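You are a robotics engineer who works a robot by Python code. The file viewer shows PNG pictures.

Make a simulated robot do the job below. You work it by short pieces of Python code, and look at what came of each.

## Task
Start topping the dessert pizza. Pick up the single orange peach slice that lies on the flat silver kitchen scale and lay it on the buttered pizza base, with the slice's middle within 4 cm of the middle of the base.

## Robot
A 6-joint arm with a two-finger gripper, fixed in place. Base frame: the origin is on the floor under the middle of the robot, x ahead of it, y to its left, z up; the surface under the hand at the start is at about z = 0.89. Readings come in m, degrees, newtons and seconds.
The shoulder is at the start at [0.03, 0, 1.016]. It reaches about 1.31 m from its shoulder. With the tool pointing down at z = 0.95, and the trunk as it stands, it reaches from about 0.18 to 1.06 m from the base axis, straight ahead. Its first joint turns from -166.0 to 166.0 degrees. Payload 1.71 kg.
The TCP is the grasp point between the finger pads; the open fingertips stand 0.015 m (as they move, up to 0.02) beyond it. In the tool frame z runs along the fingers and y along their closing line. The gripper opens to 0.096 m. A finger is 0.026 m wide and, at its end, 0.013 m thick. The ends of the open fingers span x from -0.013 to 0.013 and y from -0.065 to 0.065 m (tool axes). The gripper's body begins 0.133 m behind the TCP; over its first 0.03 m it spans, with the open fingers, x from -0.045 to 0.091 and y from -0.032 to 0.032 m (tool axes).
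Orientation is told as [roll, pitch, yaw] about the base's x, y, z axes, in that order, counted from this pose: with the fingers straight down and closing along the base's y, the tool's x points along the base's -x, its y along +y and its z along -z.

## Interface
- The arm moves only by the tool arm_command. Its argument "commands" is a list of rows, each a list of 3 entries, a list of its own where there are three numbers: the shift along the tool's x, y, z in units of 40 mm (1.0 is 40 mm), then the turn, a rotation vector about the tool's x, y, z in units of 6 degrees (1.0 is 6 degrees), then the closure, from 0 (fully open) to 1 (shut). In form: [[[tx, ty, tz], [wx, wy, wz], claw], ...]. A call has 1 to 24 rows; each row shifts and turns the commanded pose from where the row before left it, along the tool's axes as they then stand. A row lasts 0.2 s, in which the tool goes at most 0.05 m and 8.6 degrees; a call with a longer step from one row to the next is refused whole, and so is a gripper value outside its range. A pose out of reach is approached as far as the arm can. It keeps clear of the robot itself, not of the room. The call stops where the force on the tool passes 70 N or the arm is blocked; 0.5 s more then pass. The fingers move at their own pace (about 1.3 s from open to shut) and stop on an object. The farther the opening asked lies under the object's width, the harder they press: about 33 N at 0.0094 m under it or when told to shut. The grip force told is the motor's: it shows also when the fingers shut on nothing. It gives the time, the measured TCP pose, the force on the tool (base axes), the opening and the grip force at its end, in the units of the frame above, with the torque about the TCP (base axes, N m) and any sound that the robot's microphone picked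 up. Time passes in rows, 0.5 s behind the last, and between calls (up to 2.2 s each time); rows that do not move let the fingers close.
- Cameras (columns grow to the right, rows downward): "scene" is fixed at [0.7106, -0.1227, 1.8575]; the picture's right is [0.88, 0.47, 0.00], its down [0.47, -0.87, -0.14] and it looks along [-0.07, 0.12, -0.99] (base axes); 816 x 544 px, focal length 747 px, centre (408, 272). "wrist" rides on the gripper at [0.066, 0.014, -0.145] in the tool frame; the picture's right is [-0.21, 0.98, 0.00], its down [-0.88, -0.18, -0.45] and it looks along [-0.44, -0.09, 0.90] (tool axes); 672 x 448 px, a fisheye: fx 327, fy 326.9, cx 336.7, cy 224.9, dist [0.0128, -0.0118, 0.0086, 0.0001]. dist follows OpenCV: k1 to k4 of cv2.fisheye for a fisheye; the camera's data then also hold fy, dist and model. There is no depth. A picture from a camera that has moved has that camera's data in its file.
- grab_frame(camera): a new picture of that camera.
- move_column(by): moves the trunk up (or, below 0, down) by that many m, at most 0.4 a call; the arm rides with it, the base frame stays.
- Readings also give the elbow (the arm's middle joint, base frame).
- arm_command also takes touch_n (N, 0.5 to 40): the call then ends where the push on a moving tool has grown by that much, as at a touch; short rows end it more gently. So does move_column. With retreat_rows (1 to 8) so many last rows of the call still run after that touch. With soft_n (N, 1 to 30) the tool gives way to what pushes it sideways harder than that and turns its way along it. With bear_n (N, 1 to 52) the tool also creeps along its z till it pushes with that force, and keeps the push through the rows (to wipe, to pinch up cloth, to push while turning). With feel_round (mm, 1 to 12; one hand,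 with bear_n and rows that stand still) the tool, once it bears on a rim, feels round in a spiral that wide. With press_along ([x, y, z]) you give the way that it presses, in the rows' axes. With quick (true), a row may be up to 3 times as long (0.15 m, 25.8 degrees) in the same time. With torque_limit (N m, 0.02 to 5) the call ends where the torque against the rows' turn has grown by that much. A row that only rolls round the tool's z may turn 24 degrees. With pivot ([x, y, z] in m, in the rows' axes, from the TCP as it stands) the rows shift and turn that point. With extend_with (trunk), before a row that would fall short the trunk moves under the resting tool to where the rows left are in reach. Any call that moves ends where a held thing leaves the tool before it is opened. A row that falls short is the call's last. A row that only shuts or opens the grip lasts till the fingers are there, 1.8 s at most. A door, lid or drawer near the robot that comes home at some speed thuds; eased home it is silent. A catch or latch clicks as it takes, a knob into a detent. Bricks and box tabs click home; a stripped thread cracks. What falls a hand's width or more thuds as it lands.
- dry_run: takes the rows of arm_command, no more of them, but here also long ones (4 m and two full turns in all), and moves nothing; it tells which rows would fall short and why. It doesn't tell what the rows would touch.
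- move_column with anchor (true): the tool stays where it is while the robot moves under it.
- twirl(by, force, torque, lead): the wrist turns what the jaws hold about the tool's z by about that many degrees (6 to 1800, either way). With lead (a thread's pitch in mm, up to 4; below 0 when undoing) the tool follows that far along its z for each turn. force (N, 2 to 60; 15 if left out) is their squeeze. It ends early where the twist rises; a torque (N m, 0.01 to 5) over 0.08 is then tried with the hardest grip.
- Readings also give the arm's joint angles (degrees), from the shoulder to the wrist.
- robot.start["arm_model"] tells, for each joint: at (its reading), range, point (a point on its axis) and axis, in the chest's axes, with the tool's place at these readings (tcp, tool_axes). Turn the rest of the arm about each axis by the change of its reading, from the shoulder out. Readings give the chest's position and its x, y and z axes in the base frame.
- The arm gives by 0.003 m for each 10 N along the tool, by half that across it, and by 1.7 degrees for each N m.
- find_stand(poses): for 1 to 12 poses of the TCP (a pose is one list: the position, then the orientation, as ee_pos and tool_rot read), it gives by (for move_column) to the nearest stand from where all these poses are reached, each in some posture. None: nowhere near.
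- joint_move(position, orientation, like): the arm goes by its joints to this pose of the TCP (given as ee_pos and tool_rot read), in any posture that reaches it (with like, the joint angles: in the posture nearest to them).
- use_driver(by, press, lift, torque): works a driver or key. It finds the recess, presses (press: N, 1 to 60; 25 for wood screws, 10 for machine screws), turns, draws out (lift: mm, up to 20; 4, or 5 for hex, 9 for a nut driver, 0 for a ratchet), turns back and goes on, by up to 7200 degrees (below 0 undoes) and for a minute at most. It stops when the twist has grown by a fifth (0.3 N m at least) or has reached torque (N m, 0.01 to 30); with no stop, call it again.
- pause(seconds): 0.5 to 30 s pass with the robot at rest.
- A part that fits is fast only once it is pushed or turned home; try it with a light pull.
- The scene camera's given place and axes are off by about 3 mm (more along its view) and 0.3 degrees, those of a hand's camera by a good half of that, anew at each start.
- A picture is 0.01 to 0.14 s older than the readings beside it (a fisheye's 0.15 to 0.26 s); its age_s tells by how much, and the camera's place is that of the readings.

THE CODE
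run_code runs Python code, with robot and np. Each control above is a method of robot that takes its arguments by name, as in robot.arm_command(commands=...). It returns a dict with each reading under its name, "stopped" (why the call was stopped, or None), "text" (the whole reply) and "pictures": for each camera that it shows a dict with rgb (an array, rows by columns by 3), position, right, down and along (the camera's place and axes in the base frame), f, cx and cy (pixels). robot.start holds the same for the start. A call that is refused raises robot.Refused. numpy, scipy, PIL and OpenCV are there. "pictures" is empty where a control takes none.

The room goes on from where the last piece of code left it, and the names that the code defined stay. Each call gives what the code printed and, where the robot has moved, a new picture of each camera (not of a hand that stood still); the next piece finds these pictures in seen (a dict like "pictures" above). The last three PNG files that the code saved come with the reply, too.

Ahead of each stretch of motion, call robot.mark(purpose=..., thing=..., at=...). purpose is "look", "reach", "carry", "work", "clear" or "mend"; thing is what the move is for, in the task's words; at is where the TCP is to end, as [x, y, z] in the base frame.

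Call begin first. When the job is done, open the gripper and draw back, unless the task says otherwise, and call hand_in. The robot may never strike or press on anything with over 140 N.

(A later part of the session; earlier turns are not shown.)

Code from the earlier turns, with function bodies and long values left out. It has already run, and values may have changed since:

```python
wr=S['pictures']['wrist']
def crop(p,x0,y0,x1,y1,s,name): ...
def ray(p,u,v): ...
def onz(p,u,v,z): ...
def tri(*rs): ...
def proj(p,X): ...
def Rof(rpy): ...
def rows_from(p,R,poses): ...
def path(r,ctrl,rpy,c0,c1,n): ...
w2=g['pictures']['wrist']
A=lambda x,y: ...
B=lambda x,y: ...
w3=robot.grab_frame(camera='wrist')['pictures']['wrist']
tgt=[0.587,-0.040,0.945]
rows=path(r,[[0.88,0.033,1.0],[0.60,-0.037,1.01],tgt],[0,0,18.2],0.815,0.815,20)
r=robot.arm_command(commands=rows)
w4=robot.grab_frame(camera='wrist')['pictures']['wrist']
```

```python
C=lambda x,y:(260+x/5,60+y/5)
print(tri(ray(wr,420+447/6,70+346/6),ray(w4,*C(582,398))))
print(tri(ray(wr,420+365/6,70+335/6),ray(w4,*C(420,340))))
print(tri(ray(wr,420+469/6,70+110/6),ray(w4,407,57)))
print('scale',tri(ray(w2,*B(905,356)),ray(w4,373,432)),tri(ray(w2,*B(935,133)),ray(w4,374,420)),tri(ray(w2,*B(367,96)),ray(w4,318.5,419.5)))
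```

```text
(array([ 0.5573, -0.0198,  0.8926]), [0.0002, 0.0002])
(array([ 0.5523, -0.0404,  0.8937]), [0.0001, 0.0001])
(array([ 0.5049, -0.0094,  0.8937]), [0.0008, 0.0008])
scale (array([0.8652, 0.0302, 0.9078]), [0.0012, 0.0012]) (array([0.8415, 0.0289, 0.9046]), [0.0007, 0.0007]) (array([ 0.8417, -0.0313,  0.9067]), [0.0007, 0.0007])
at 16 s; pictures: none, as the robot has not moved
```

```python
pn=np.array(r['ee_pos']);Rn=Rof(r['tool_rot'])
zs=[0.939,0.934,0.930,0.927]+list(np.arange(0.9255,0.910,-0.0012))
rows=rows_from(pn,Rn,[(np.r_[pn[:2],z],Rn,0.815) for z in zs])
robot.mark(purpose="carry",thing="orange peach slice",at=[0.587,-0.040,0.918])
r=robot.arm_command(commands=rows,touch_n=2.0); print(r['text'])
w5=robot.grab_frame(camera='wrist')['pictures']['wrist']; crop(w5,260,60,440,260,5,'a.png')
```

```text
time: 18.9
ee_pos: [0.5877, -0.0391, 0.92]
tool_rot: [0.0, 0.1, 18.2]
force: [0.0, 0.1, 1.1]
torque: [-0.02, 0.0, 0.0]
width: 0.0184
finger_force: 1.7
joint angles: [4.2, 12.9, 0.0, 134.3, 0.0, 89.3, -22.5]
elbow: [0.1414, -0.0094, 1.5033]
joints allow a turn about the tool's z of: [190.0, -150.0]
trunk travel left (down, up): [-0.183, 0.207]
chest position: [0.0162, -0.0003, 1.015]
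chest axes: [[0.9999, 0.0, -0.0156], [0.0, 1.0, 0.0], [0.0156, 0.0, 0.9999]]
stopped in row 12: the force on the tool changed by as much as was asked; the commanded pose now lies on the row's line, as far along as the tool got
at 19 s; pictures: scene, wrist, a.png
```

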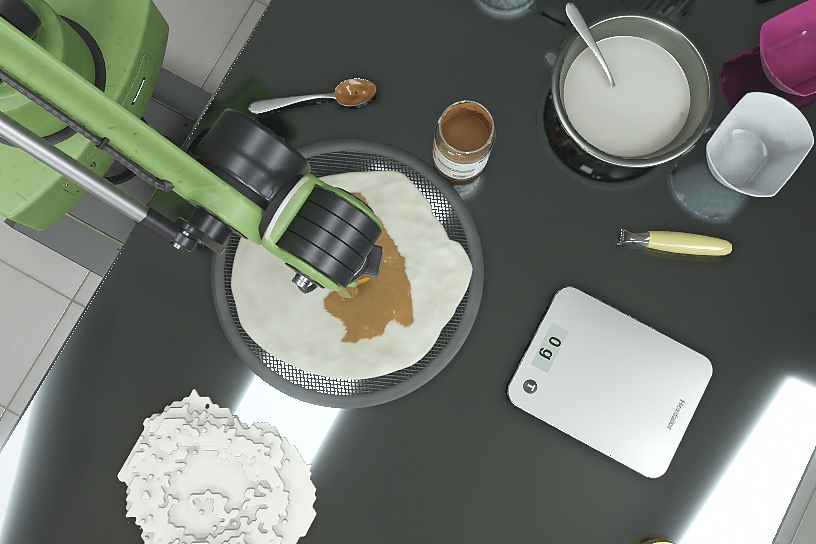

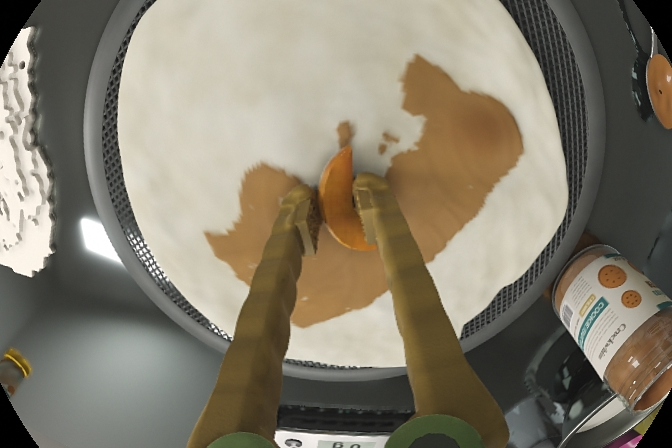

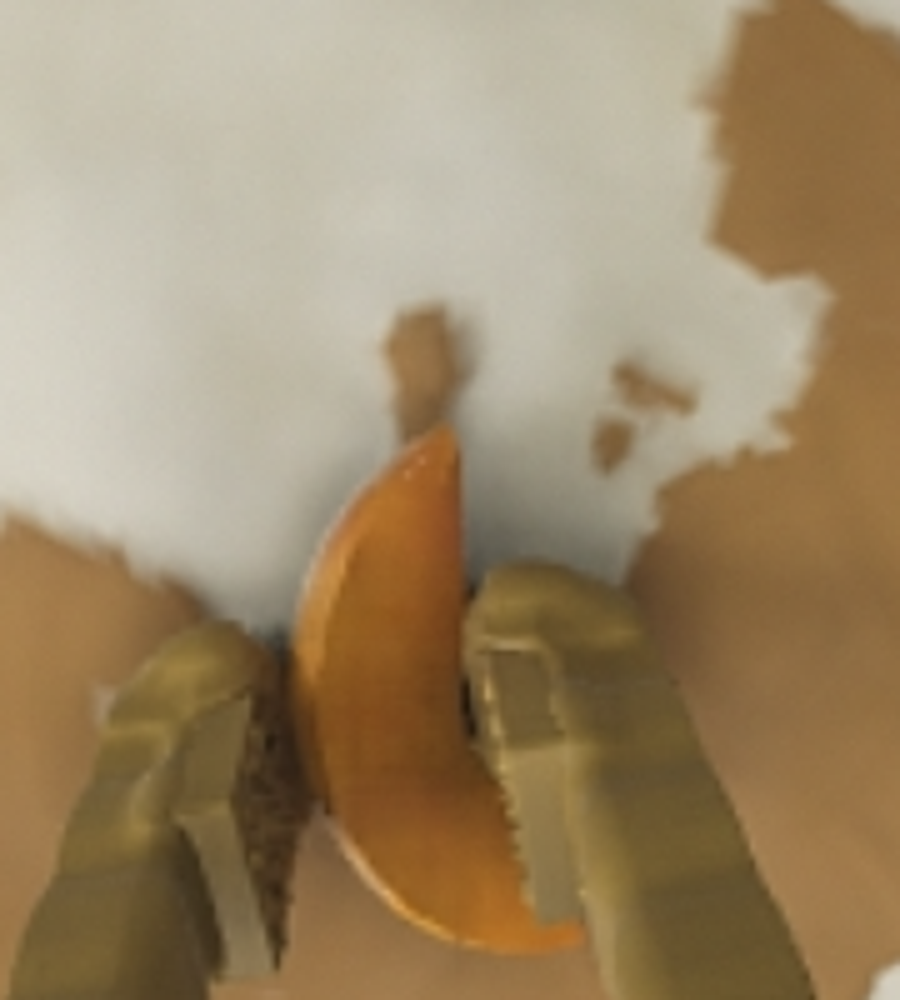

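```python
end=[0.53,-0.075,1.07]
robot.mark(purpose="clear",thing="orange peach slice",at=end)
rows=[[[0,0,-0.0005/.04],[0,0,0],0.74],[[0,0,-0.001/.04],[0,0,0],0.66],[[0,0,-0.001/.04],[0,0,0],0.62],[[0,0,-0.001/.04],[0,0,0],0.62]]
r2=dict(ee_pos=np.array(r['ee_pos'])+[0,0,0.0035],tool_rot=r['tool_rot'])
rows+=path(r2,[[0.5877,-0.0391,1.02],end],r['tool_rot'],0.62,0.0,10)
r=robot.arm_command(commands=rows); print(r['text'])
s6=robot.grab_frame(camera='scene')['pictures']['scene']; crop(s6,200,130,500,420,3,'a.png')
w6=robot.grab_frame(camera='wrist')['pictures']['wrist']
```

```text
time: 22.4
ee_pos: [0.5302, -0.076, 1.071]
tool_rot: [0.1, -0.1, 18.3]
force: [1.3, 0.2, -0.4]
torque: [-0.01, 0.02, 0.0]
width: 0.0939
finger_force: 0.0
joint angles: [9.1, -4.4, 0.0, 113.4, 0.2, 89.2, -27.3]
elbow: [-0.0087, 0.0048, 1.5146]
joints allow a turn about the tool's z of: [200.0, -140.0]
trunk travel left (down, up): [-0.183, 0.207]
chest position: [0.0162, -0.0003, 1.015]
chest axes: [[0.9999, 0.0, -0.0157], [0.0, 1.0, 0.0], [0.0157, 0.0, 0.9999]]
at 22 s; pictures: scene, wrist, a.png
```

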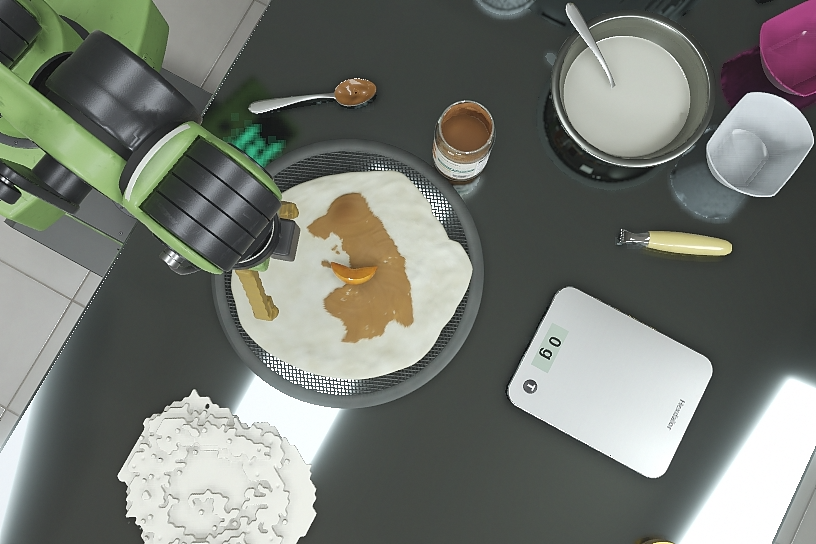

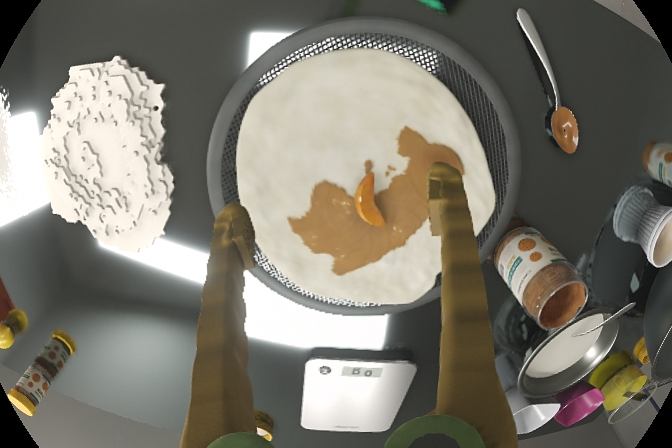

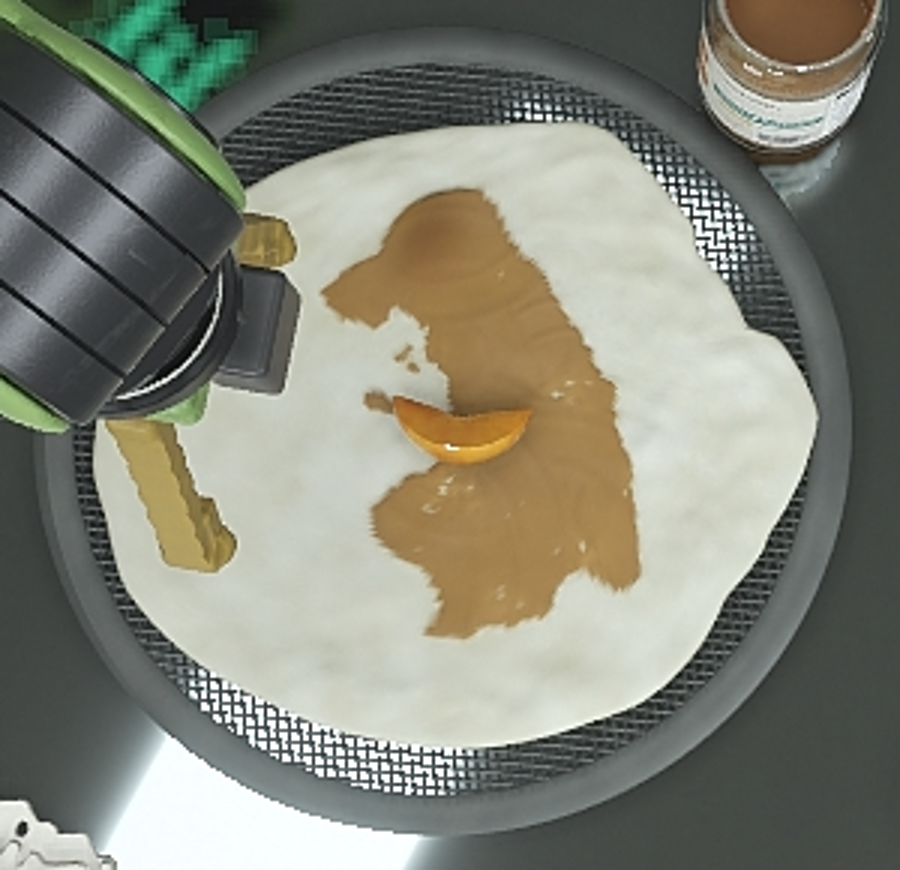

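```python
c=onz(s6,200+461/3,130+433/3,0.905); print(c,np.linalg.norm(c[:2]-[0.580,-0.041]))
print(tri(ray(s6,200+461/3,130+433/3),ray(w6,367,202)))
```

```text
[ 0.58667101 -0.03901374  0.905     ] 0.0069604294289505675
(array([ 0.5868, -0.0389,  0.9062]), [0.0003, 0.0003])
at 22 s; pictures: none, as the robot has not moved
```

Request:
hand_in()

```text
Handed in.
```

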